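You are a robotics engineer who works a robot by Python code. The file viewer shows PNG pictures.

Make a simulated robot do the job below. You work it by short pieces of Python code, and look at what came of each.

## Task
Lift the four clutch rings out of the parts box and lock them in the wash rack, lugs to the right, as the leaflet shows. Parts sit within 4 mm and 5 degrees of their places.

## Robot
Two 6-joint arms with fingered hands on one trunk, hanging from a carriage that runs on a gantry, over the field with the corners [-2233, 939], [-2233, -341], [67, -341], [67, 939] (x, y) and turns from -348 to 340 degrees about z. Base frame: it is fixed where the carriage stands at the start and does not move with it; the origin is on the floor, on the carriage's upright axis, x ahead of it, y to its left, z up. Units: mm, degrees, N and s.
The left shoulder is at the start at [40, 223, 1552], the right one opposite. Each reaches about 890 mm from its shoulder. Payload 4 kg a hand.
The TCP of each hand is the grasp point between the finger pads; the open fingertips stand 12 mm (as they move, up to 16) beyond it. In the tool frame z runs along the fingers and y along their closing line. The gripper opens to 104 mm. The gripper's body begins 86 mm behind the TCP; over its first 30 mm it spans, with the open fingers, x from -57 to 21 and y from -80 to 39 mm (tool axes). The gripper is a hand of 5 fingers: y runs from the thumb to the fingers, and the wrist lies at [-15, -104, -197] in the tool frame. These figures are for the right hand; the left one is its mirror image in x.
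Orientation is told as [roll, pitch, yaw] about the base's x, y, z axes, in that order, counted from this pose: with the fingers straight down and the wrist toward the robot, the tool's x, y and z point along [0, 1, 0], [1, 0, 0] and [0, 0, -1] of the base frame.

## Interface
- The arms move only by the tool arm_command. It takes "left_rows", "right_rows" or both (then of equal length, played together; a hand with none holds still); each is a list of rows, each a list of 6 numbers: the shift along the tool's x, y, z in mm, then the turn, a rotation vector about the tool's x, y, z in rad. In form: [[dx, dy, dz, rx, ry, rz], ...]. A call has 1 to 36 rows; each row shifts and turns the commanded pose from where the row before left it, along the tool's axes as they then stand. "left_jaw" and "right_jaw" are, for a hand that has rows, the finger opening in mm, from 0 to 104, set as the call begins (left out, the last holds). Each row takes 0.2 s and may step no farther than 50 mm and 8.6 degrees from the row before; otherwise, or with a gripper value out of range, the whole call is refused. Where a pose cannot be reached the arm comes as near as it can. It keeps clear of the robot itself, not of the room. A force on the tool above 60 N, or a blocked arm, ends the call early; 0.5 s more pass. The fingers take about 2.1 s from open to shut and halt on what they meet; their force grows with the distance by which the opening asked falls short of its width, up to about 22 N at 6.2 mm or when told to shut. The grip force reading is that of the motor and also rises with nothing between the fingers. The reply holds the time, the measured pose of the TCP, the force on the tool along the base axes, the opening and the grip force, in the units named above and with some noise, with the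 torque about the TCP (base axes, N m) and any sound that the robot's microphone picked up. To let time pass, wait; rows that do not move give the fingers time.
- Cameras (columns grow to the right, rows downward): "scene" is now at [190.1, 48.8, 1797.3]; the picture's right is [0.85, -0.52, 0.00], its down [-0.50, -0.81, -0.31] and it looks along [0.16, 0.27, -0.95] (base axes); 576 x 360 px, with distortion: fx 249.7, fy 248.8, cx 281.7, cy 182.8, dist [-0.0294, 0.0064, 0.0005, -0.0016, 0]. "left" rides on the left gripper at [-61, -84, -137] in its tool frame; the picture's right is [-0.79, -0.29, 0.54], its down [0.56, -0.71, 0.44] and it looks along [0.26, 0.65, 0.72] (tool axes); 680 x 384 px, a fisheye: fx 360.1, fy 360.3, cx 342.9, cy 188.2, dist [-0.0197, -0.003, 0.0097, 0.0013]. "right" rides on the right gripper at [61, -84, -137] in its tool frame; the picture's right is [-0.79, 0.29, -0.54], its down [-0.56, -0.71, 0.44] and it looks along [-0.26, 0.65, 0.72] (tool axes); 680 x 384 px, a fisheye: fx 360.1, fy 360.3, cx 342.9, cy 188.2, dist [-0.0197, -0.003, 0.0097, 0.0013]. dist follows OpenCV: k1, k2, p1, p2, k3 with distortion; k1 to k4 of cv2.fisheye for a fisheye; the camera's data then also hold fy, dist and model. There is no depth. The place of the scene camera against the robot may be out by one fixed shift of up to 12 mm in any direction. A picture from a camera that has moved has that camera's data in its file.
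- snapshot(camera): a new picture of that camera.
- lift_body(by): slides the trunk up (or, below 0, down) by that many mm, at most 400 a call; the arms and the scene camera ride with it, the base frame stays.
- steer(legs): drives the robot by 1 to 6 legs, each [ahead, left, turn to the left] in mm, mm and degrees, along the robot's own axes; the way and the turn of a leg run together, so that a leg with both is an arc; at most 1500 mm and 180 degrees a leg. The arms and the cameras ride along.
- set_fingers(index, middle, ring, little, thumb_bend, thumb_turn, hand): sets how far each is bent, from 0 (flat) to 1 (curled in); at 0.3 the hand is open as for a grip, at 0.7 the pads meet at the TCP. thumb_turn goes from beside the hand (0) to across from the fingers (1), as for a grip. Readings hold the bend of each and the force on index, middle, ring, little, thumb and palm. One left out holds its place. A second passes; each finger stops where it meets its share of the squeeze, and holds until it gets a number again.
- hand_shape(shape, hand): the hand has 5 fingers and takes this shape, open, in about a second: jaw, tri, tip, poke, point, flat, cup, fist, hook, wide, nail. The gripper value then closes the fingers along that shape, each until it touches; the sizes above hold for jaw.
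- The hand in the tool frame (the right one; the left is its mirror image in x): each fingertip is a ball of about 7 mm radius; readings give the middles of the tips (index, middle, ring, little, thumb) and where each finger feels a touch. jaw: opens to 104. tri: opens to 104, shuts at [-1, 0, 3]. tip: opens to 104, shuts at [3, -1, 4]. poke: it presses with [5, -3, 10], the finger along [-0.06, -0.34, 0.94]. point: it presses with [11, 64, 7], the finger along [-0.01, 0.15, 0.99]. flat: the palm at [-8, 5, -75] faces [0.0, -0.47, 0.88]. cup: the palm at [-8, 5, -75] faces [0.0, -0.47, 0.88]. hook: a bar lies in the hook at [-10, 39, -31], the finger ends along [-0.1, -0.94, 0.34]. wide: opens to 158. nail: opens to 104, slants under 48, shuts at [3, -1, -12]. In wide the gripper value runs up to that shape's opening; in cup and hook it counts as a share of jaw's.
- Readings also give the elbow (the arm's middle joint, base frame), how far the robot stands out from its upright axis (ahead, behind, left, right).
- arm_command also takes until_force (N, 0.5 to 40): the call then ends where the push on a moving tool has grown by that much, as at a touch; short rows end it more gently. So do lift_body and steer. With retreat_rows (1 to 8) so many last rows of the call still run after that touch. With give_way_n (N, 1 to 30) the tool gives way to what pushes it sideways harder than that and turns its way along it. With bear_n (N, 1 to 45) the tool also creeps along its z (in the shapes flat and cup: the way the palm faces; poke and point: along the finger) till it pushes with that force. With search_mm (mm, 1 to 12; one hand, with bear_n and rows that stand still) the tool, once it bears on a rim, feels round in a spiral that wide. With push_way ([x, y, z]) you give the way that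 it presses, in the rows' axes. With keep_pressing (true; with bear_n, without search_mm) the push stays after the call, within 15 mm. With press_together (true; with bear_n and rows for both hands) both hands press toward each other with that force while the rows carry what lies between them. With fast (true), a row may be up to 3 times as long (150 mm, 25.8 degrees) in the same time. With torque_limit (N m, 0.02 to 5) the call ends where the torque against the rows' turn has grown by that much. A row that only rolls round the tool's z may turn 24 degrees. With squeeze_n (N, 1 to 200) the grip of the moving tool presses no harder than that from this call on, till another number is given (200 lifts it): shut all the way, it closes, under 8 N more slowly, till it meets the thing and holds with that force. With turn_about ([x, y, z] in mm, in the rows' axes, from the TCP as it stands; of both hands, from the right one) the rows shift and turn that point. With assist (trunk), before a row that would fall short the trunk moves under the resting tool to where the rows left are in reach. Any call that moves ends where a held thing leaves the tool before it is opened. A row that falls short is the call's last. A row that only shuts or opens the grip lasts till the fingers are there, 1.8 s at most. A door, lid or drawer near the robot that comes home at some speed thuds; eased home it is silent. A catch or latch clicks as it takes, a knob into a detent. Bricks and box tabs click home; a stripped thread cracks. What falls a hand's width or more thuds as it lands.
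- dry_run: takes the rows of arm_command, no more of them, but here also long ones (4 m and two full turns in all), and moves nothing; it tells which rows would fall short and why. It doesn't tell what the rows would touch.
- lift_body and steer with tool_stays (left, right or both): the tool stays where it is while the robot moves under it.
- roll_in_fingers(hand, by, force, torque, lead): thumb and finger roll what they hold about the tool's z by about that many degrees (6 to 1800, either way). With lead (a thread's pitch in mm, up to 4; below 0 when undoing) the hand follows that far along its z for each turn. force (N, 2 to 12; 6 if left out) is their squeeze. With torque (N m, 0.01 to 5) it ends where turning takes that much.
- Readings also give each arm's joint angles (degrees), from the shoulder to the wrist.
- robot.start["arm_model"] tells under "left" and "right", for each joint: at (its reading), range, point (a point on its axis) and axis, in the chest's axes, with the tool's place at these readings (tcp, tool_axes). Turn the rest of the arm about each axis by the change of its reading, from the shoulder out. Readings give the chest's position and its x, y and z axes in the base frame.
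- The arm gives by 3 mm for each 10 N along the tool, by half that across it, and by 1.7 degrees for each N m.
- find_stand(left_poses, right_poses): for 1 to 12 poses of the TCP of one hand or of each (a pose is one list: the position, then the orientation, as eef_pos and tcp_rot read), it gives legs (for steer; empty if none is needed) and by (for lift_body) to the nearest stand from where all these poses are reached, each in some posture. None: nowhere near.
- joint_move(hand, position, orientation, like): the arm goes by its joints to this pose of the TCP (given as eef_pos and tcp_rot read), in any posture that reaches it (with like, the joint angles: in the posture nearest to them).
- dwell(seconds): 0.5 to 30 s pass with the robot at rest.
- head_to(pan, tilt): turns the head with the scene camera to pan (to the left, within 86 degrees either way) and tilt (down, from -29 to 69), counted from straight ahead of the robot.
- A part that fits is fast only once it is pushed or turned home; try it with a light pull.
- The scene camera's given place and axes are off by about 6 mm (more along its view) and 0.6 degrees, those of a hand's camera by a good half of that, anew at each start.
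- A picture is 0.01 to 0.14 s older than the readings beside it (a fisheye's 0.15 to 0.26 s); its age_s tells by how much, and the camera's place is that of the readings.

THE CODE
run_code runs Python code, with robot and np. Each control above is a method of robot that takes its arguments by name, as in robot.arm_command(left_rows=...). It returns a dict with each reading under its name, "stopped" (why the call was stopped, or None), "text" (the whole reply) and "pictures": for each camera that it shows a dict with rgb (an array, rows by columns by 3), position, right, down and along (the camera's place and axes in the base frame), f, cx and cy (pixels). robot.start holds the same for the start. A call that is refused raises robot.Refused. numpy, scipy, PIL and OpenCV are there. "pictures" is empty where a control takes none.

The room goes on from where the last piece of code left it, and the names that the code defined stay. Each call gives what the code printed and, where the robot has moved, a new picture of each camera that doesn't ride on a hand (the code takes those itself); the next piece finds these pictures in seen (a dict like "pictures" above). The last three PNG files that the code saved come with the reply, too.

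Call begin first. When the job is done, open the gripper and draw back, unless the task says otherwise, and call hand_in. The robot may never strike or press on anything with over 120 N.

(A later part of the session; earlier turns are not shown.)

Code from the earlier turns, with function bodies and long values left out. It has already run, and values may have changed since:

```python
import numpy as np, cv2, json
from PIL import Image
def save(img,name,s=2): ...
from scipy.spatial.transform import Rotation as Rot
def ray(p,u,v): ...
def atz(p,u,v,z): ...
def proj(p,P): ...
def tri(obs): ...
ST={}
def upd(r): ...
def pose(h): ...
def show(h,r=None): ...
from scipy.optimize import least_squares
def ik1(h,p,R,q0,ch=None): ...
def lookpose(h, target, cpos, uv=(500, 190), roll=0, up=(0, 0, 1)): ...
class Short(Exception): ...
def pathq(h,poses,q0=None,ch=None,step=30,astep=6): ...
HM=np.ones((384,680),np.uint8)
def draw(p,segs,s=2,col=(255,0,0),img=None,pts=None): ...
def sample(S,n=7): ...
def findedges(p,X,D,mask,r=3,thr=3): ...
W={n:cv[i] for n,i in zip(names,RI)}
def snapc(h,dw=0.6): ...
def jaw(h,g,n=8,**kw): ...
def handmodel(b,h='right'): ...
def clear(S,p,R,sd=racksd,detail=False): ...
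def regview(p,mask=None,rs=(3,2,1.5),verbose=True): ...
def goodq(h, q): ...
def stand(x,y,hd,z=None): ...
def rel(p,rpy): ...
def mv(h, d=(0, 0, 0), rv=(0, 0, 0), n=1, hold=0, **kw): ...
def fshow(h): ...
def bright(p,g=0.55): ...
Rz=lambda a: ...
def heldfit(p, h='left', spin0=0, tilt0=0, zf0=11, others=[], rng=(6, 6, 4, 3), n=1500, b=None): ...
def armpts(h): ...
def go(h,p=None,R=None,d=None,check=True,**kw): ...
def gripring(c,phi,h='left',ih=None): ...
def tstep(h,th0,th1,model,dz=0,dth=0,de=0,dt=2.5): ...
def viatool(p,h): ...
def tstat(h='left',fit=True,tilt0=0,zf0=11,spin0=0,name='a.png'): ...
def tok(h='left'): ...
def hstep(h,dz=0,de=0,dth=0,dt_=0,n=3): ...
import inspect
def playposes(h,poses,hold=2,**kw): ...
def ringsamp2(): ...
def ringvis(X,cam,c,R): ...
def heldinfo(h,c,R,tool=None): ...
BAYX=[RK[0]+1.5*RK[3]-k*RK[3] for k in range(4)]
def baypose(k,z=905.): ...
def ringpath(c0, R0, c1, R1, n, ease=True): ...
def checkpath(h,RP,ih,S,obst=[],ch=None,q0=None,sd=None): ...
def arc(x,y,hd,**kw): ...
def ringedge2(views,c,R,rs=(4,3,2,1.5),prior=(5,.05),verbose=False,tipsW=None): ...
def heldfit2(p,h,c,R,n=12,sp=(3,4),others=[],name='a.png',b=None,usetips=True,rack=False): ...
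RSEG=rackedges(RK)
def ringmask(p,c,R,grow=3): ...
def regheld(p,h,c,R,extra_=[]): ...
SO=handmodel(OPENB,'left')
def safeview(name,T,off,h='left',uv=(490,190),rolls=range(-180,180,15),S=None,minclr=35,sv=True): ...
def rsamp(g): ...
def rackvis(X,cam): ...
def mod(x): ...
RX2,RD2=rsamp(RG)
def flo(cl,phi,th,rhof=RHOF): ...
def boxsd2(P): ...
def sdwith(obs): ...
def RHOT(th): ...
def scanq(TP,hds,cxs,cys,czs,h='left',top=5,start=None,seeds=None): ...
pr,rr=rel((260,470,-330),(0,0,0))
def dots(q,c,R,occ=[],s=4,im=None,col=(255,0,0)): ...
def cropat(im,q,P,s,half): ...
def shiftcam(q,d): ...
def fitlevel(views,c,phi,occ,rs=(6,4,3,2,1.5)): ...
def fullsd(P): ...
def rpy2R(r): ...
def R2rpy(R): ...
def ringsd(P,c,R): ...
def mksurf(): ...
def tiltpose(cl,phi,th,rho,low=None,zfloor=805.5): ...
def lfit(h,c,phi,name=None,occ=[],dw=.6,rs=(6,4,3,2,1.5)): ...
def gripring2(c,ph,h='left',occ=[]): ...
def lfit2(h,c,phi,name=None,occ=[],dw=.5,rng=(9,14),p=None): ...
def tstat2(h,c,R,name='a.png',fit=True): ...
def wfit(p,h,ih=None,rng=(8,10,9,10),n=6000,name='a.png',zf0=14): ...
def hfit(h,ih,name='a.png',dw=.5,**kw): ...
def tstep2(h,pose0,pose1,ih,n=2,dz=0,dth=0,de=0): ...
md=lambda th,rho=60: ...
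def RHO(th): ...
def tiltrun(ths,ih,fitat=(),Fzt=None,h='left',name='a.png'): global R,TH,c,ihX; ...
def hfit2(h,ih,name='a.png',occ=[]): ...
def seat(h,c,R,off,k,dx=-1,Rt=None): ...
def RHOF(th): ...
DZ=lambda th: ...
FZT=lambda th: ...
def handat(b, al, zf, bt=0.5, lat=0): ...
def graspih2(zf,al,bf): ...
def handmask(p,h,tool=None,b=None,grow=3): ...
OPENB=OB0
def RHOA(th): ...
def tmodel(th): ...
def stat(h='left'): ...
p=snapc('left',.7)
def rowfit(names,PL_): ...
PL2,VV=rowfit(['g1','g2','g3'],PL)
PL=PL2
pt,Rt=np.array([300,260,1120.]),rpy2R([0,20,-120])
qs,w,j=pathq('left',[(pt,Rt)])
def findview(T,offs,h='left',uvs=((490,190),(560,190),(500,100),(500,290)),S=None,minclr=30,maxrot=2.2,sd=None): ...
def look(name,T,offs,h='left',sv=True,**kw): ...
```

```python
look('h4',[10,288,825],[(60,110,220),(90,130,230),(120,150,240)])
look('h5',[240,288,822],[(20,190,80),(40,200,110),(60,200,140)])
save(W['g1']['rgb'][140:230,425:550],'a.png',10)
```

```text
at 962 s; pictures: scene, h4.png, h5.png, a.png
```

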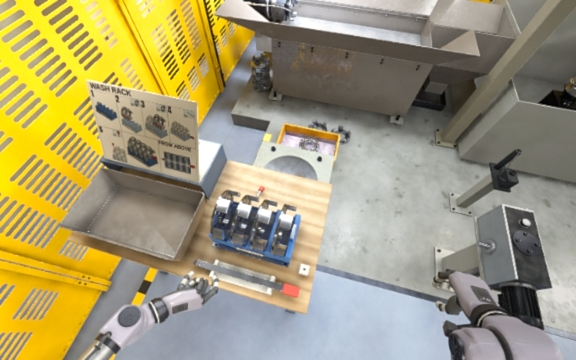

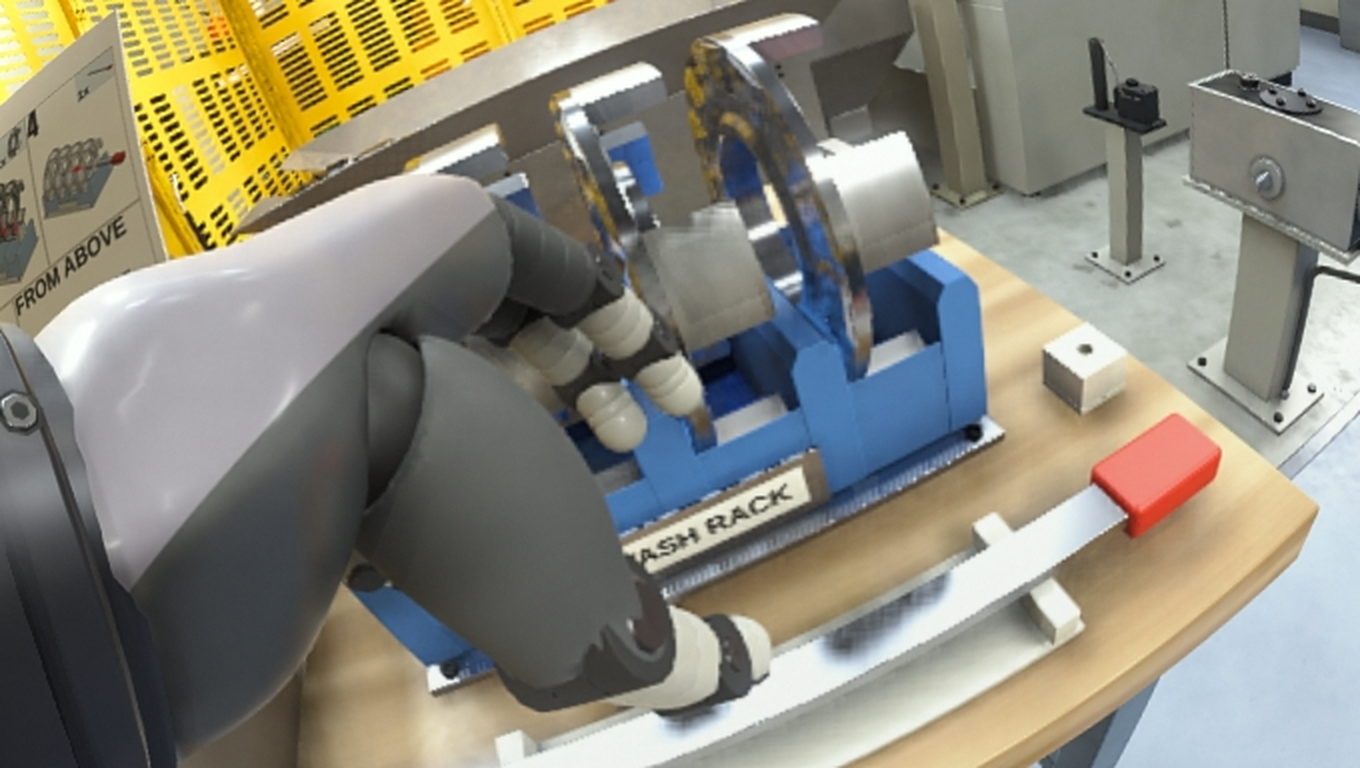

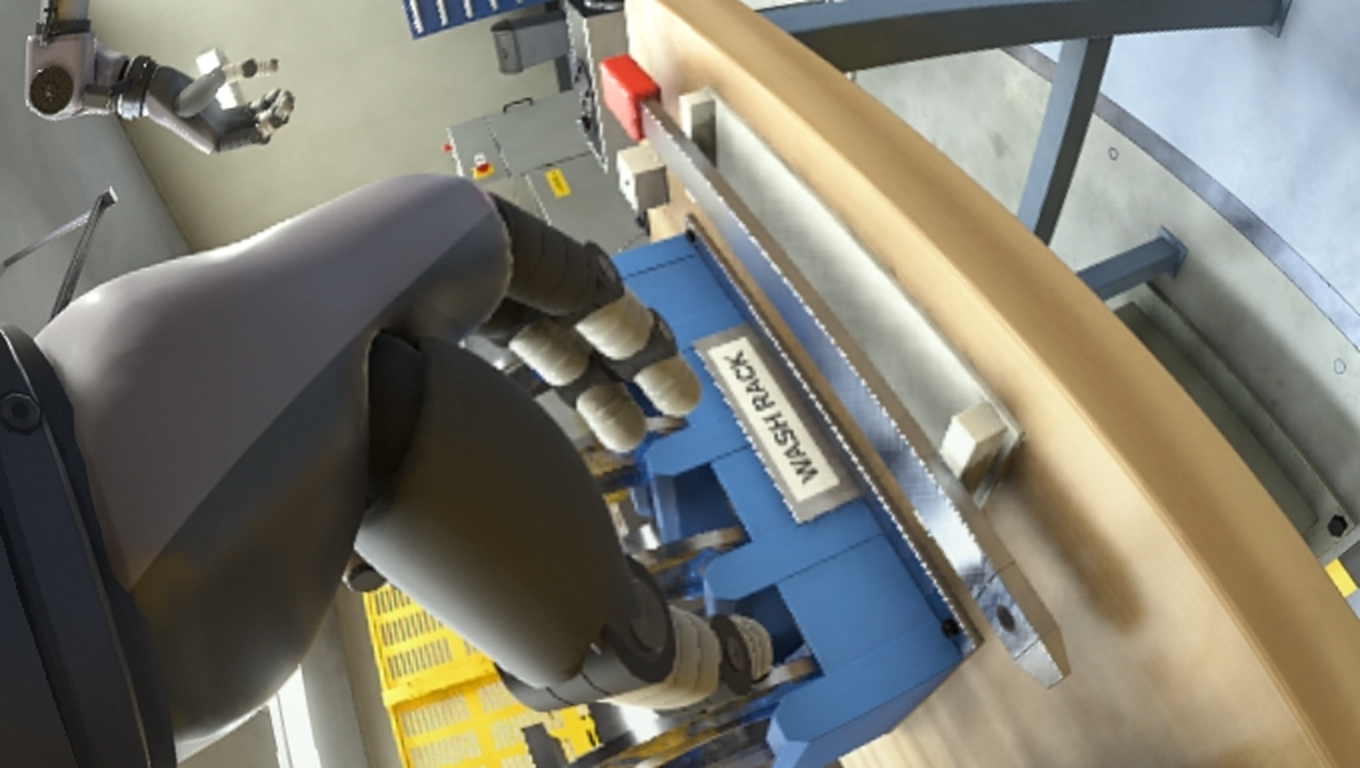

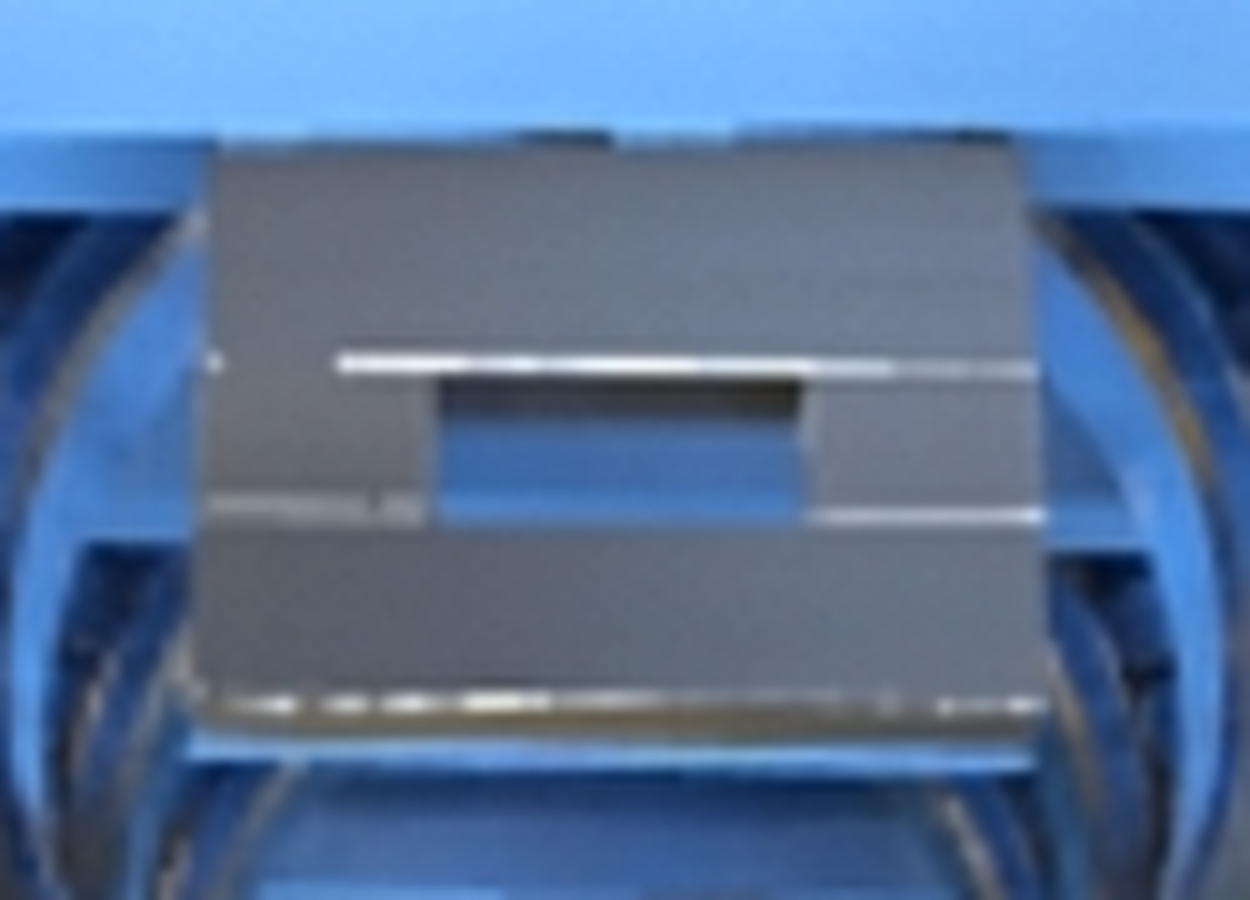

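```python
def atx(p,u,v,x): r=ray(p,u,v);return np.array(p['position'])+r*(x-p['position'][0])/r[0]
def aty(p,u,v,y): r=ray(p,u,v);return np.array(p['position'])+r*(y-p['position'][1])/r[1]
q=W['g1r']
for nm,(u,v) in dict(slotBL=(437,374),slotBR=(805,378),slotTL=(433,524),slotTR=(808,526),plateTL=(195,690),plateTR=(1048,698),plateBL=(215,145),plateBR=(1020,143)).items():
    print(nm,atx(q,425+u/10-.45,140+v/10-.45,-41.6).round(1))
def big(n,x0,y0,w,h_,s): return cv2.resize(W[n]['rgb'][y0:y0+h_,x0:x0+w],None,fx=s,fy=s,interpolation=cv2.INTER_CUBIC)
Image.fromarray(np.hstack([big('h1',370,30,90,90,10),big('h5',470,265,90,90,10)])).save('a.png')
Image.fromarray(np.hstack([big('h3',490,125,100,100,9),big('h4',525,190,100,100,9)])).save('b.png')
```

```text
slotBL [-41.6 107.3 902.6]
slotBR [-41.6 129.9 902.8]
slotTL [-41.6 107.2 912.1]
slotTR [-41.6 129.9 912. ]
plateTL [-41.6  93.3 922.6]
plateTR [-41.6 144.4 922.2]
plateBL [-41.6  93.1 887.4]
plateBR [-41.6 144.  887.4]
at 962 s; pictures: a.png, b.png
```

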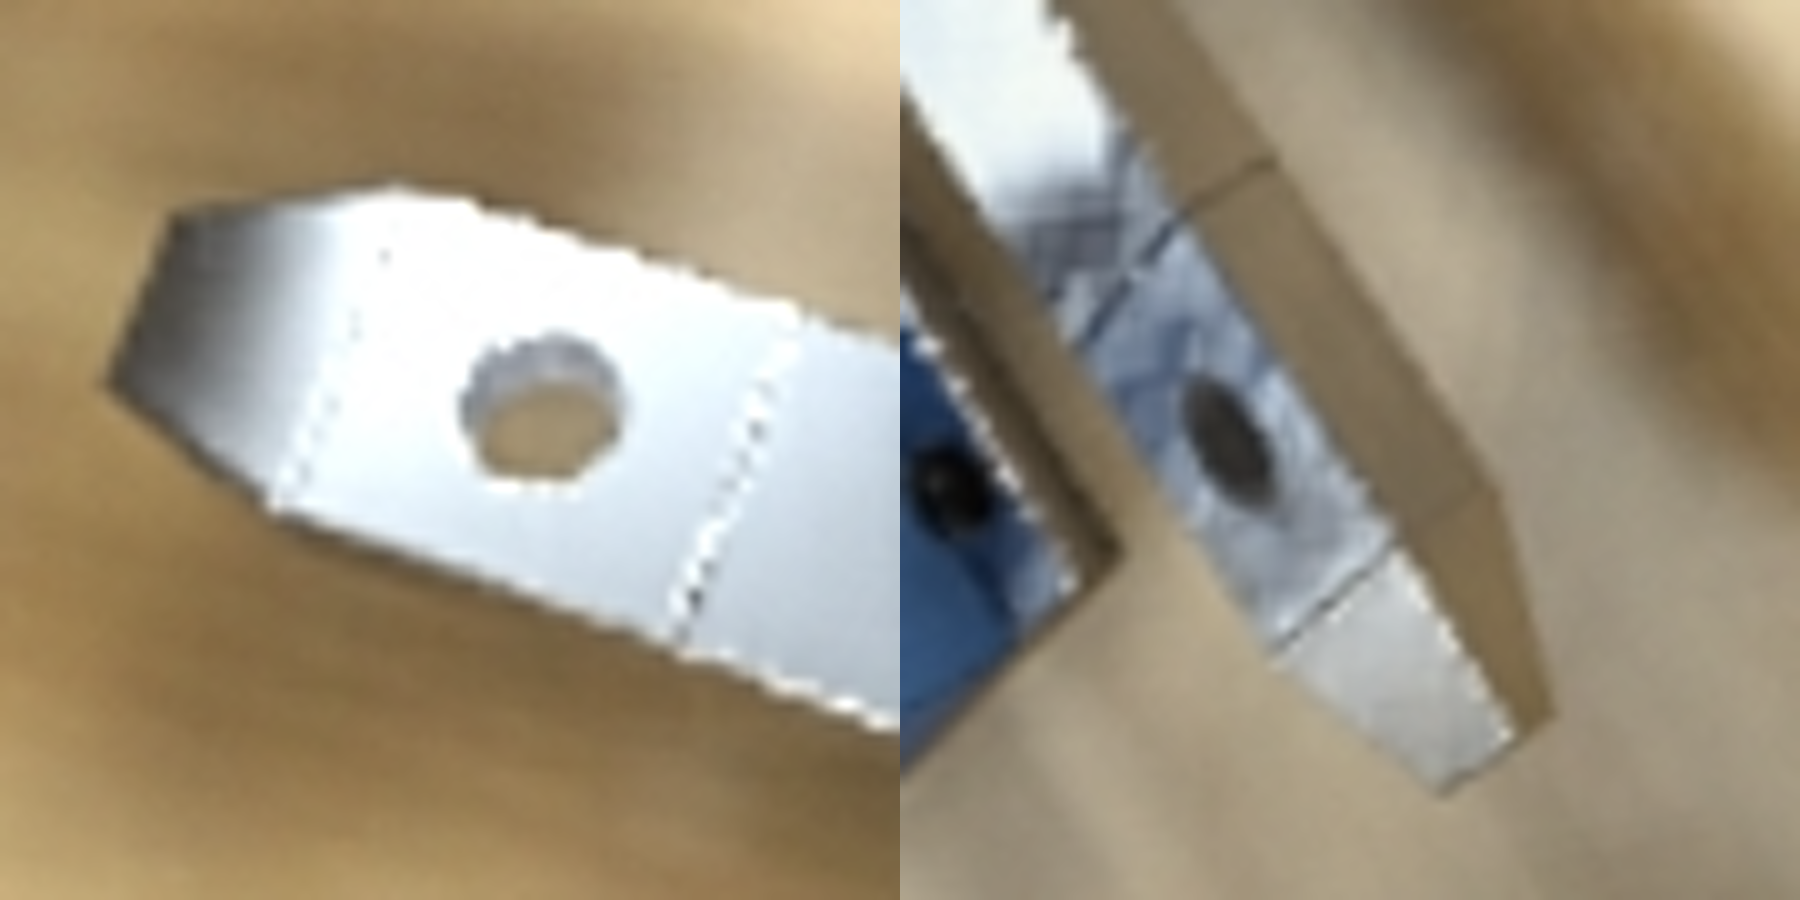

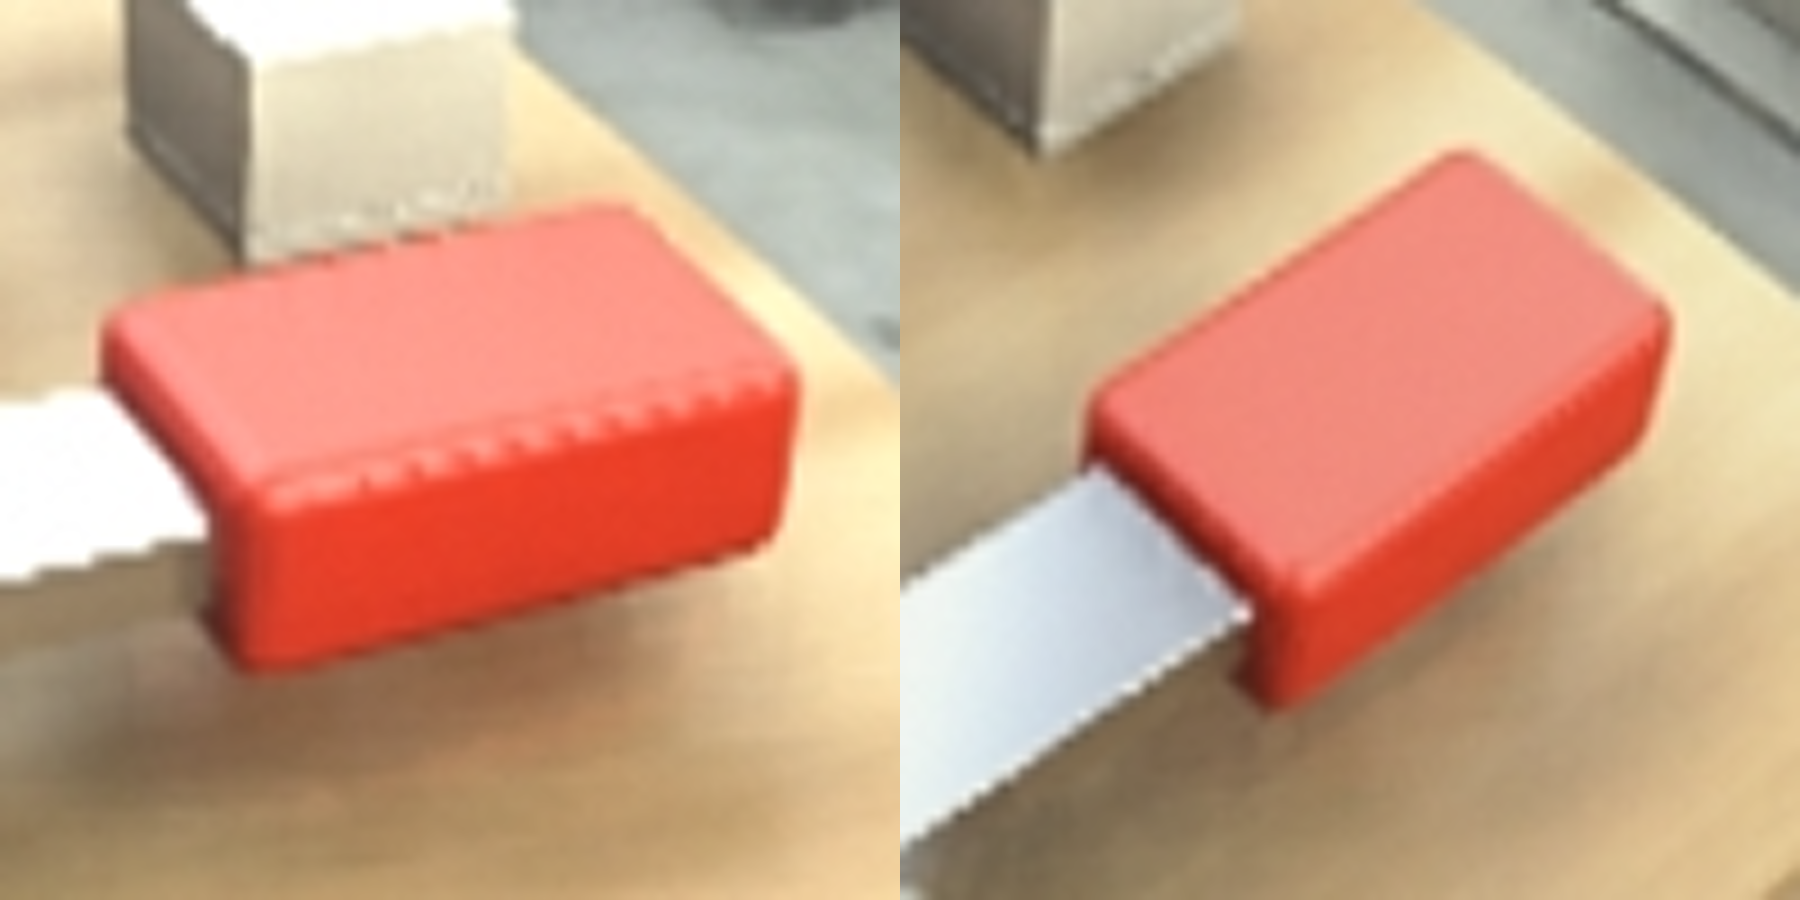

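```python
a1=lambda u,v:(W['h1'],370+u/10-.45,30+v/10-.45);a5=lambda u,v:(W['h5'],470+(u-900)/10-.45,265+v/10-.45)
a3=lambda u,v:(W['h3'],490+u/9-.45,125+v/9-.45);a4=lambda u,v:(W['h4'],525+(u-900)/9-.45,190+v/9-.45)
pts=dict(hole=[a1(543,410),a5(1228,440)],sh_far=[a1(398,188),a5(1272,657)],sh_near=[a1(272,503),a5(1400,535)],tip_far=[a1(172,215),a5(1440,798)],tip_near=[a1(106,385),a5(1515,738)],l_far=[a1(805,318),a5(1085,350)],l_near=[a1(680,652),a5(1188,218)],
 hb_far=[a3(103,388),a4(1095,468)],hb_near=[a3(207,530),a4(1250,612)],h_fn=[a3(258,488),a4(1305,580)],h_rn=[a3(795,368),a4(1668,308)],h_rf=[a3(622,203),a4(1465,150)],h_ff=[a3(105,320),a4(1093,398)],h_fnb=[a3(250,675),a4(1275,712)])
PTS={}
for k,o_ in pts.items(): X,e=tri(o_);PTS[k]=X;print(k,X,e)
print('bottom',aty(*a5(1497,487),PTS['sh_near'][1]),aty(*a5(1278,158),PTS['l_near'][1]),aty(*a5(1556,712),PTS['tip_near'][1]))
for n,uv in(('h1',[(1035,118),(985,290)]),('h4',[(990,520),(1060,610),(510,738)])):
    for u,v in uv: print(n,atz(W[n],u/2,v/2,815).round(1))
```

```text
hole [257.  287.8 822.9] [[-0.6, -0.5], [-0.1, -0.7]]
sh_far [269.7 277.2 823.2] [[-0.1, -0.1], [-0.0, -0.1]]
sh_near [269.5 298.6 822.9] [[0.3, 0.2], [0.0, 0.4]]
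tip_far [283.4 282.2 820.9] [[-0.4, -0.3], [-0.1, -0.5]]
tip_near [283.1 294.  820.8] [[-0.4, -0.3], [-0.1, -0.4]]
l_far [244.9 276.6 822.1] [[-1.1, -0.9], [-0.2, -1.2]]
l_near [245.  298.7 822.6] [[-1.4, -1.2], [-0.4, -1.7]]
hb_far [-49.  276.1 823.6] [[-0.3, 0.3], [0.3, -0.3]]
hb_near [-49.  298.1 823.7] [[0.1, -0.1], [-0.1, 0.1]]
h_fn [-51.6 301.5 829.1] [[0.2, -0.2], [-0.1, 0.2]]
h_rn [-104.2  300.3  827.6] [[-0.1, 0.0], [0.0, -0.1]]
h_rf [-103.   272.7  828.7] [[-0.4, 0.3], [0.3, -0.3]]
h_ff [-51.1 272.3 827.9] [[0.0, -0.0], [-0.0, 0.0]]
h_fnb [-51.7 301.6 811.3] [[-0.2, 0.2], [0.1, -0.2]]
bottom [270.16 298.6  815.64] [245.7 298.7 815.7] [283.47 294.   817.78]
h1 [207.2 257.7 815. ]
h1 [205.  313.3 815. ]
h4 [ -6.8 259.7 815. ]
h4 [ -4.9 312.2 815. ]
h4 [206.3 260.3 815. ]
at 962 s; pictures: none, as the robot has not moved
```

```python
SLOT=np.array([-41.6,118.5,907.2]);BARZ=819.4
RD=rpy2R([0,0,-90]);print(RD.round(2))
TP=[(np.array(p_,float),RD) for p_ in[(95,288,930),(95,288,822),(95,288,930),(-240,288,930),(-240,118.5,910),(-68,118.5,910),(-235,118.5,880),(-235,118.5,1000)]]
o=scanq(TP,[-75,-90,-105],[-100,-20,60],[480,560,640,720],[1400,1480],h='right',top=8,seeds=[ST['right_joint angles'],[0,20,0,70,0,-70,0]])
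SJ=handmodel([.45,.45,.45,.45,.45],'right')
for x_ in(-80,-72,-66): print(x_,clear(handmodel([.6]*5,'right'),np.array([x_,118.5,910.]),RD,fullsd,True))
print('pick',clear(SJ,np.array([95,287.5,822.]),RD,fullsd,True))
```

```text
[[ 1.  0.  0.]
 [ 0. -1.  0.]
 [ 0.  0. -1.]]
-66.9 -75 60 720 1480 [-67, -6, -67, 35, 43, 12, 41, 47] [ -5. -23.   0.  89. -28. -48.  17.] [  3.  24.   0.  95.  13. -63.  19.]
-72.2 -75 60 480 1480 [-72, -37, -72, 1, 28, -11, 31, 15] [ -56.  -23.    0.  111. -164.   13.  154.] [-44.  31.   0. 129.  -3. -52.  45.]
-92.9 -75 60 720 1400 [-93, -55, -93, 20, 48, 11, 45, 38] [ -3. -23.   0. 105. -20. -66.   7.] [  5.  30.   0. 106.  18. -75.  23.]
-100 -75 -100 480 1400 [-100, -100, -100, -50, -17, -100, -15, -19] [ -30.  -23.    0.  107.  164.   44. -172.] [-21. -23.   0. 140. -19. -79.  -4.]
-100 -75 -100 480 1480 [-100, -100, -100, -28, -7, -89, -6, -2] [ -32.  -23.    0.   89.  164.   18. -172.] [-27. -23.   0. 127. -21. -60.   1.]
-100 -75 -100 560 1400 [-100, -100, -100, -31, -3, -81, -3, -11] [-18. -23.   0. 108.   8. -59.  -7.] [ -8. -18.   0. 129. -21. -82.   2.]
-100 -75 -100 560 1480 [-100, -100, -100, -8, 2, -52, 2, -5] [ -30.  -23.    0.   89. -164.   17.  157.] [-14. -14.   0. 118. -19. -67.   9.]
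-100 -75 -100 640 1400 [-100, -100, -100, -5, 7, -39, 6, 3] [ -26.  -23.    0.  102. -164.   32.  159.] [  3.  -8.   0. 117. -16. -84.   9.]
-80 {'index': 24.1, 'middle': 42.1, 'ring': 59.6, 'little': 78.3, 'thumb': 28.0, 'palm': 31.0, 'wrist': 60.5}
-72 {'index': 16.4, 'middle': 34.1, 'ring': 51.6, 'little': 70.3, 'thumb': 20.2, 'palm': 23.1, 'wrist': 54.9}
-66 {'index': 10.5, 'middle': 28.1, 'ring': 45.6, 'little': 64.3, 'thumb': 14.4, 'palm': 17.1, 'wrist': 51.0}
pick {'index': 11.2, 'middle': 10.7, 'ring': 14.9, 'little': 27.1, 'thumb': 11.9, 'palm': 46.6, 'wrist': 109.9}
at 962 s; pictures: none, as the robot has not moved
```

```python
TPa=[(np.array(p_,float),RD) for p_ in[(90,288,960),(90,288,822),(90,288,900),(0,288,920)]]
o=scanq(TPa,[-30,-45,-60],[-150,-40,60],[640,720,800,880],[1420,1480],h='right',top=5,start=1,seeds=[ST['right_joint angles'],[0,20,0,70,0,-70,60]])
TPb=[(np.array(p_,float),RD) for p_ in[(-250,288,930),(-250,118.5,910),(-66,118.5,910),(-235,118.5,880),(-235,118.5,1000),(-72,118.5,1050)]]
o=scanq(TPb,[-70,-80,-90],[60],[500,560,620,680],[1420,1480],h='right',top=6,seeds=[ST['right_joint angles'],[0,20,0,70,0,-70,0]])
```

```text
31.0 -30 -40 880 1480 [38, 31, 35, 45] [ -6.  16.   0.  98. -18. -74.  67.] [-21.  25.   0.  98. -13. -64.  76.]
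30.2 -30 -40 880 1420 [30, 34, 38, 34] [ -6.  19.   0. 108. -15. -85.  64.] [-24.  31.   0. 110.  -8. -74.  78.]
26.9 -30 60 880 1480 [37, 41, 45, 27] [-25.  31.   0. 107.  -9. -70.  79.] [-39.  39.   0. 102. -10. -54.  93.]
26.7 -45 60 880 1420 [32, 27, 29, 36] [ -3.  11.   0. 108. -16. -79.  48.] [-17.  26.   0. 108.  -6. -68.  59.]
25.3 -45 60 880 1480 [29, 25, 27, 44] [ -4.  10.   0.  98. -18. -68.  51.] [-15.  21.   0.  97. -11. -58.  59.]
16.1 -70 60 680 1480 [24, 51, 16, 46, 38, 18] [-42.  31.   0. 112.  -6. -39.  51.] [  3.   2.   0. 111. -10. -79.  19.]
15.6 -70 60 680 1420 [16, 44, 16, 49, 29, 19] [-50.  45.   0. 123.  -8. -45.  66.] [  8.   3.   0. 118. -10. -90.  17.]
10.8 -70 60 620 1480 [14, 45, 11, 46, 29, 11] [-52.  28.   0. 115. -16. -34.  58.] [ -6.  -3.   0. 120. -14. -79.  17.]
4.7 -70 60 620 1420 [5, 35, 10, 40, 20, 10] [-61.  43.   0. 125. -20. -41.  76.] [ -0.  -3.   0. 128. -15. -91.  14.]
-0.2 -70 60 560 1480 [6, 34, 5, 38, 22, 0] [-60.  25.   0. 115. -29. -28.  68.] [-15. -10.   0. 129. -19. -77.  12.]
-2.0 -80 60 680 1480 [32, 39, 2, 34, 41, -2] [-28.  20.   0. 112.   4. -48.  23.] [ 11. -11.   0. 102. -17. -75.   7.]
at 962 s; pictures: none, as the robot has not moved
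```

```python
TPa=[(np.array(p_,float),RD) for p_ in[(90,288,1040),(90,288,930),(90,288,822)]]
o=scanq(TPa,[-20,-30,-40,-50],[-100,-20,60],[700,760,800],[1480],h='right',top=6,start=2,seeds=[ST['right_joint angles'],[0,20,0,70,0,-70,60]])
show('left');print(ST['left_elbow'],ST['stands out'])
```

```text
21.7 -30 -20 800 1480 [23, 23, 22] [-14.   8.   0. 121. -25. -89.  59.] [-11.   4.   0.  77. -36. -52.  81.]
20.3 -40 60 800 1480 [20, 23, 21] [-16.   7.   0. 124. -22. -85.  51.] [-13.   4.   0.  79. -35. -46.  72.]
20.2 -20 -100 800 1480 [20, 28, 25] [-11.  12.   0. 118. -23. -95.  69.] [ -8.   7.   0.  74. -34. -58.  89.]
17.9 -20 -100 760 1480 [19, 18, 18] [-12.   3.   0. 120. -32. -94.  65.] [-11.   2.   0.  77. -39. -59.  90.]
15.8 -20 -20 800 1480 [16, 37, 32] [-29.  26.   0. 128. -14. -92.  83.] [-20.  11.   0.  82. -31. -55.  92.]
14.1 -30 60 800 1480 [14, 35, 31] [-31.  25.   0. 130. -14. -86.  75.] [-22.  11.   0.  84. -32. -49.  84.]
left pos [204.1, 336.5, 905.0] rot [60.1, 6.1, -178.0] F [-1.1, -0.1, 0.9] M [0.0, -0.02, -0.01] gap 56.7 gf 0.1 J [-37.7, 29.5, 0.0, 107.0, 98.0, -25.6, -161.2] stopped None
[298.9, 756.7, 1226.6] [459.0, 191.0, 462.0, 421.0]
at 962 s; pictures: none, as the robot has not moved
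```

```python
go('left',d=(20,10,110),quiet=True)
pr,rr=rel((400,330,-370),(0,10,-15));qs,w,j=pathq('left',[(pr,rpy2R(rr))]);print(pr,w,j,qs[-1].round(),min(goodq('left',q) for q in qs),np.abs(qs[:,5]).min())
go('left',pr,rr);print(ST['left_elbow'])
stand(60,790,-42);print(ST['left_elbow'],ST['stands out'])
upd(robot.hand_shape(shape='jaw',hand='right'));jaw('right',48,n=6,squeeze_n=200)
go('right',[90,288,1040],RD);go('right',[90,288,900],RD)
p=snapc('right',.8);save(bright(p),'a.png',2);fshow('right')
```

```text
bad path 2.016600215086608e-12 11.665682643581448 [ -54.   51.    0.  128.   82.   -5. -130.] 5.1779807857954046 33.61037782051584
Traceback (most recent call last):
  File "code187", line 1, in <module>
    go('left',d=(20,10,110),quiet=True)
    ~~^^^^^^^^^^^^^^^^^^^^^^^^^^^^^^^^^
  File "code83", line 12, in go
    print('bad path',w,j,qs[-1].round(),np.abs(qs[:,5]).min(),qs[:,1].min());raise Short()
                                                                             ^^^^^^^^^^^^^
Short
at 962 s; pictures: none, as the robot has not moved
```

```python
def trypath(h,way,S=None,sd=None):
    S=S or (SO if h=='left' else SJ);sd=sd or fullsd;pp,RR=pose(h);cl=999
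    for a,b in way:
        rv=Rot.from_matrix(RR.T@b).as_rotvec();cl=min([cl]+[clear(S,pp+(a-pp)*t,RR@Rot.from_rotvec(rv*t).as_matrix(),sd) for t in np.linspace(.1,1,10)]);pp,RR=a,b
    qs,w,j=pathq(h,way);g=min(goodq(h,q) for q in qs);print('clr',round(cl,1),'err',round(w,1),'jump',round(j),'margin',round(g,1),qs[-1].round());return cl,w<1 and j<32 and g>1
def gopath(h,way,minclr=15,**kw):
    cl,ok=trypath(h,way,kw.pop('S',None),kw.pop('sd',None))
    if not ok or cl<minclr: raise Short()
    for a,b in way: go(h,a,b,quiet=True,**kw)
    show(h)
pr,rr=rel((400,330,-370),(0,10,-15));P_,R_=pose('left')
mid=R_@Rot.from_rotvec(Rot.from_matrix(R_.T@rpy2R(rr)).as_rotvec()*.45).as_matrix()
gopath('left',[(P_+[30,10,70],mid),(pr,rpy2R(rr))]);print(ST['left_elbow'])
stand(60,790,-42);print(ST['left_elbow'],ST['stands out'])
upd(robot.hand_shape(shape='jaw',hand='right'));jaw('right',48,n=6,squeeze_n=200)
gopath('right',[(np.array([90,288,1040.]),RD),(np.array([90,288,890.]),RD)])
p=snapc('right',.8);save(bright(p),'a.png',2);fshow('right')
```

```text
clr 71.4 err 0.0 jump 15 margin 9.9 [ -3.  29.   0. 131.  32. -95.   6.]
left pos [236.3, 238.3, 1113.3] rot [0.0, 10.1, -105.3] F [0.0, 0.1, 0.0] M [0.01, 0.02, 0.0] gap 56.7 gf 0.0 J [-3.1, 29.0, 0.0, 130.9, 31.7, -95.3, 5.7] stopped None
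[296.8, 581.4, 1179.9]
[] None
[56.5, 782.7, -42.7] [55.6, 786.1, 1482.7]
left pos [572.5, 759.4, 1113.2] rot [0.1, 10.1, -57.8] F [-0.5, 0.4, 0.3] M [0.0, -0.01, -0.01] gap 56.7 gf 0.1 J [-3.1, 29.0, 0.0, 130.8, 31.7, -95.2, 5.6] stopped None
right pos [125.3, 272.3, 1084.0] rot [-0.1, 0.0, -42.7] F [0.5, 0.1, 0.1] M [-0.02, 0.01, -0.01] gap 28.5 gf 0.2 J [-12.7, 22.2, 0.0, 131.1, 14.4, -79.5, 14.6] stopped None
[359.0, 1037.2, 1182.6] [475.0, 94.0, 463.0, 421.0]
clr 15.3 err 0.0 jump 6 margin 13.3 [-16.   0.   0.  95. -32. -57.  60.]
right pos [89.4, 286.9, 888.5] rot [-0.1, 0.1, -90.3] F [-0.7, 0.1, 0.3] M [-0.02, 0.0, 0.01] gap 47.9 gf 0.2 J [-15.5, 0.3, 0.0, 94.5, -32.0, -56.7, 60.2] stopped None
Traceback (most recent call last):
  File "code188", line 17, in <module>
    p=snapc('right',.8);save(bright(p),'a.png',2);fshow('right')
                        ~~~~^^^^^^^^^^^^^^^^^^^^^
  File "code1", line 11, in save
    im=im.resize((int(im.width*s),int(im.height*s)),Image.LANCZOS); im.save(name)
       ^^^^^^^^^
AttributeError: 'dict' object has no attribute 'resize'
at 979 s; pictures: scene
```

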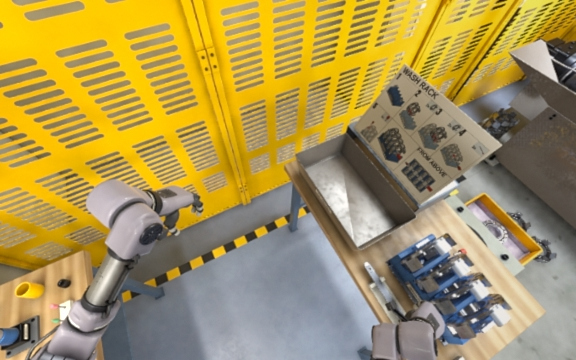

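```python
def barsegs(c,R):
    # c: on the bar's axis at the handle's front face, x toward the tip
    w,t=10.9,3.85;S=[]
    for sy in(-1,1):
        for sz in(-1,1): S.append([(0,sy*w,sz*t),(318.7,sy*w,sz*t)]);S.append([(318.7,sy*w,sz*t),(332.3,sy*6,sz*1.5)])
    S.append([(332.3,-6,1.5),(332.3,6,1.5),(332.3,6,-1.5),(332.3,-6,-1.5),(332.3,-6,1.5)])
    a=np.radians(np.arange(0,361,20.));S.append(np.c_[306+4.8*np.cos(a),4.8*np.sin(a),t+0*a])
    for z in(-9.5,9.5): S.append([(0,-16,z),(0,16,z),(-56,16,z),(-56,-16,z),(0,-16,z)])
    return [np.array(s,float)@R.T+c for s in S]
BAR=(np.array([-49,287.1,819.4]),Rz(.12))
Image.fromarray(draw(bright(p),barsegs(*BAR)+RSEG)).save('a.png');fshow('right');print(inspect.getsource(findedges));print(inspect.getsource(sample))
```

```text
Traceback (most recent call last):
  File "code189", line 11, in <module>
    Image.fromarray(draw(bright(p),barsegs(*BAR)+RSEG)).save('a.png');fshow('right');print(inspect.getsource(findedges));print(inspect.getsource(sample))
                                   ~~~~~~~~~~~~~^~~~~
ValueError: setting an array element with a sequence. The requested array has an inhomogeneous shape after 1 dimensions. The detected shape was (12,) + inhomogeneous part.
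at 979 s; pictures: none, as the robot has not moved
```

```python
RSEG=list(RSEG)
Image.fromarray(draw(bright(p),barsegs(*BAR)+RSEG)).save('a.png'); fshow('right')
```

```text
right pos [89.5, 287.0, 889.0] rot [-0.1, 0.1, -90.3] F [0.4, -0.4, -0.3] M [0.0, -0.01, -0.02] gap 47.9 gf 0.1 J [-15.5, 0.2, 0.0, 94.6, -32.0, -56.7, 60.2] stopped None
   ff [0.0, 0.0, 0.0, 0.0, 0.0, 0.0] tips [[7.9, 30.8, 3.8], [-9.7, 30.5, 3.5], [-28.8, 32.1, 0.5], [-49.9, 33.1, -11.7], [-0.3, -32.4, 3.5]]
at 979 s; pictures: a.png
```

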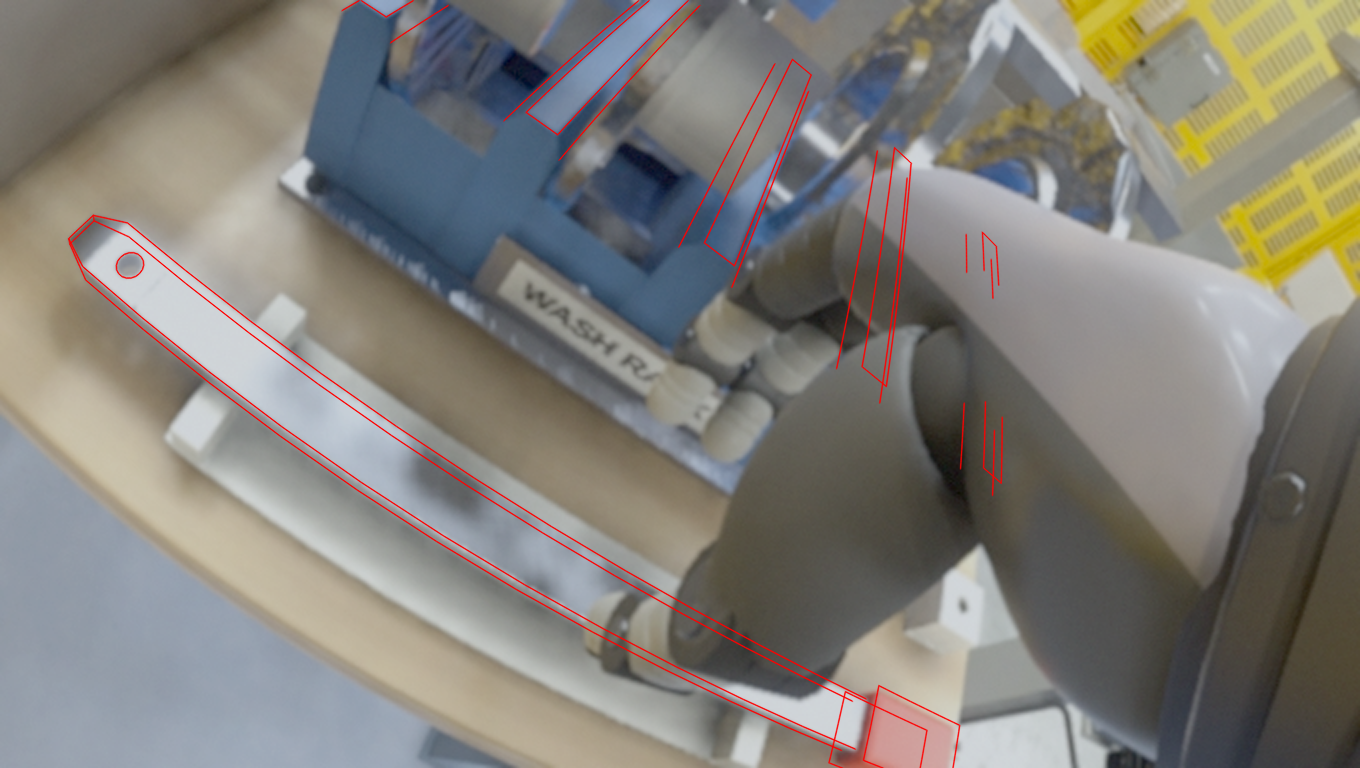

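```python
r=go('right',[90,287.4,821.5],RD,step=6,until_force=4,quiet=True);print(r['stopped']);stat('right')
upd(robot.dwell(seconds=1));F0=np.array(ST['right_mean force']);M0=np.array(ST['right_moment']);print(F0,M0)
jaw('right',0,n=8);stat('right');print(ST['right_touch'],ST['right_fingertips'])
mv('right',(0,0,9),n=4,hold=2);stat('right')
Ms=[]
for i in range(4): upd(robot.dwell(seconds=.5));Ms.append(np.r_[ST['right_mean force'],ST['right_moment']])
Ms=np.mean(Ms,0);print(Ms,'CoM offset x',Ms[4]/-Ms[2]*1000)
p=snapc('right',0);P_,R_=p['tool'];Image.fromarray(draw(bright(p),barsegs(BAR[0]+[0,0,P_[2]-821.5],BAR[1]))).save('a.png')
```

```text
None
[89.9, 287.4, 822.2] [1.0, -0.5, -0.8] [-0.03, 0.03, 0.01] [0.0, 0.0, 0.1, 0.0, 0.0, 0.1] 47.9 [[7.9, 30.8, 3.8], [-9.7, 30.5, 3.5], [-0.3, -32.4, 3.5]] None
[ 0.01 -0.04 -0.28] [ 0.03  0.   -0.02]
[90.1, 287.6, 822.3] [0.9, -0.5, 1.5] [-0.02, 0.01, 0.06] [11.2, 6.7, 3.2, 0.1, 20.6, 0.0] 13.0 [[6.6, 12.5, 4.8], [-10.6, 13.5, 4.0], [-0.3, -18.6, 3.6]] None
[[7.0, 8.7, 4.2], [-10.7, 9.4, 4.0], [-27.0, 9.3, -0.7], None, [0.5, -13.8, 3.7]] [[6.6, 12.5, 4.8], [-10.6, 13.5, 4.0], [-26.6, 14.0, 0.1], [-44.8, 7.9, -11.9], [-0.3, -18.6, 3.6]]
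[89.6, 288.9, 831.9] [1.2, 0.2, -2.7] [-0.01, -0.06, -0.04] [12.0, 5.8, 2.5, 0.0, 20.4, 0.0] 12.7 [[6.6, 12.5, 4.8], [-10.6, 13.5, 4.0], [-0.3, -18.6, 3.6]] None
[ 0.22  0.03 -3.14 -0.03 -0.06 -0.01] CoM offset x -19.9203187250996
at 990 s; pictures: scene, a.png
```

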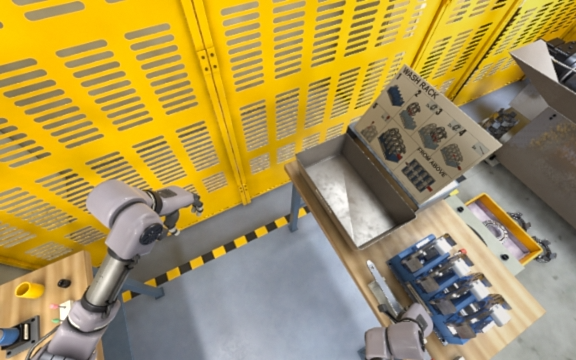

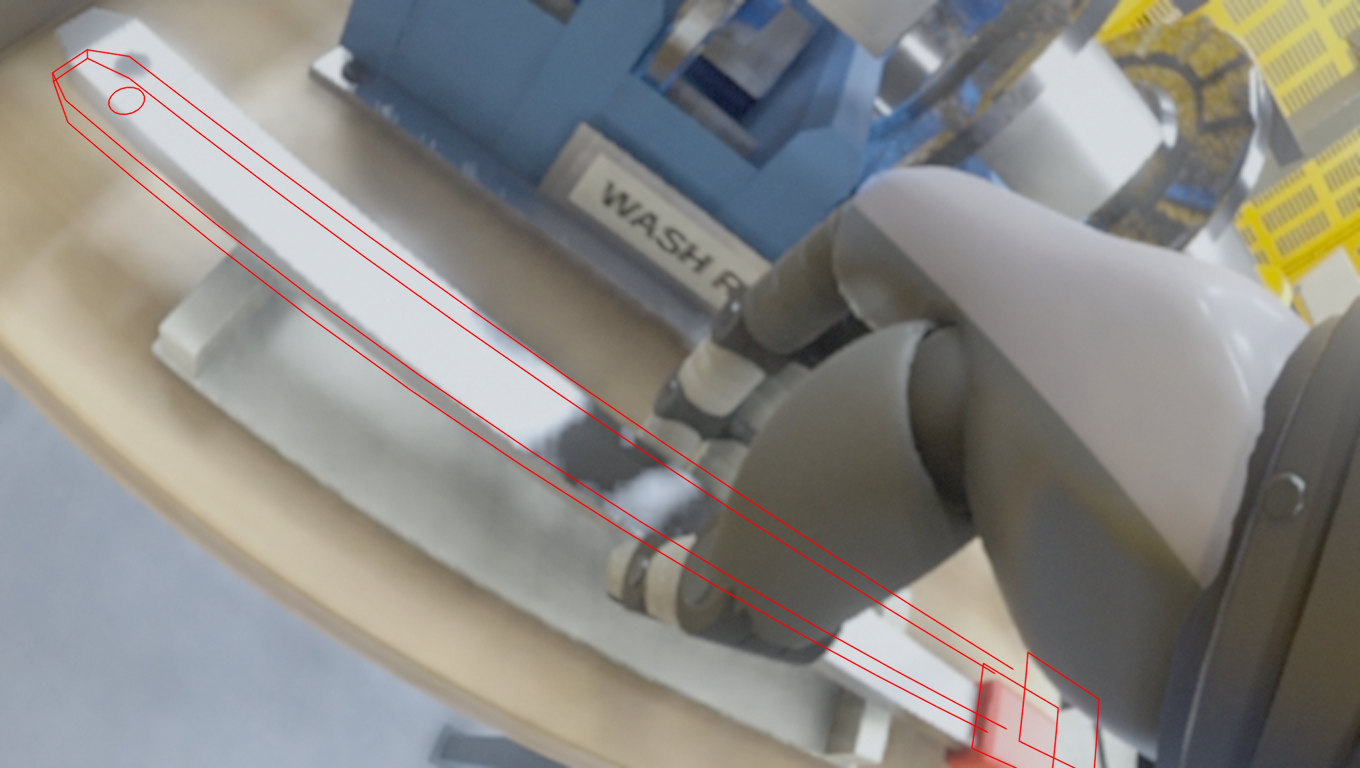

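```python
def weigh(h='right',n=4):
    Ms=[]
    for i in range(n): upd(robot.dwell(seconds=.5));Ms.append(np.r_[ST[h+'_mean force'],ST[h+'_moment']])
    Ms=np.mean(Ms,0);print(Ms.round(3),'CoM offset x',round(Ms[4]/-Ms[2]*1000,1));return Ms
mv('right',(0,0,-9),n=5,hold=2);stat('right');jaw('right',42,n=5)
go('right',[48,287.4,821.5],RD,step=8,until_force=4,quiet=True);stat('right')
p=snapc('right',.5);Image.fromarray(draw(bright(p),barsegs(*BAR))).save('b.png')
jaw('right',0,n=7);stat('right')
mv('right',(0,0,9),n=4,hold=2);Ms=weigh()
p=snapc('right',0);P_,R_=p['tool'];Image.fromarray(draw(bright(p),barsegs(BAR[0]+[0,0,P_[2]-821.5],BAR[1]))).save('a.png')
```

```text
[88.8, 287.2, 823.8] [0.2, -0.9, 0.2] [-0.02, 0.05, 0.03] [12.2, 6.1, 3.0, 0.1, 20.7, 0.1] 12.8 [[6.6, 12.5, 4.8], [-10.3, 12.9, 3.7], [-0.3, -18.6, 3.6]] None
[47.7, 287.4, 821.3] [0.4, 0.8, 0.7] [-0.02, 0.0, 0.0] [0.1, 0.0, 0.0, 0.0, 0.1, 0.1] 42.0 [[8.7, 27.5, 4.3], [-10.1, 27.9, 4.8], [0.1, -29.1, 3.3]] None
[47.8, 287.1, 821.4] [-0.2, 0.2, -0.1] [0.04, -0.03, 0.04] [12.9, 6.2, 3.5, 0.0, 22.3, 0.0] 10.5 [[6.2, 11.0, 4.2], [-9.8, 11.1, 4.3], [-0.1, -19.7, 2.1]] None
[-0.14  0.07 -4.58 -0.01 -0.03  0.01] CoM offset x -6.0
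at 1002 s; pictures: scene, b.png, a.png
```

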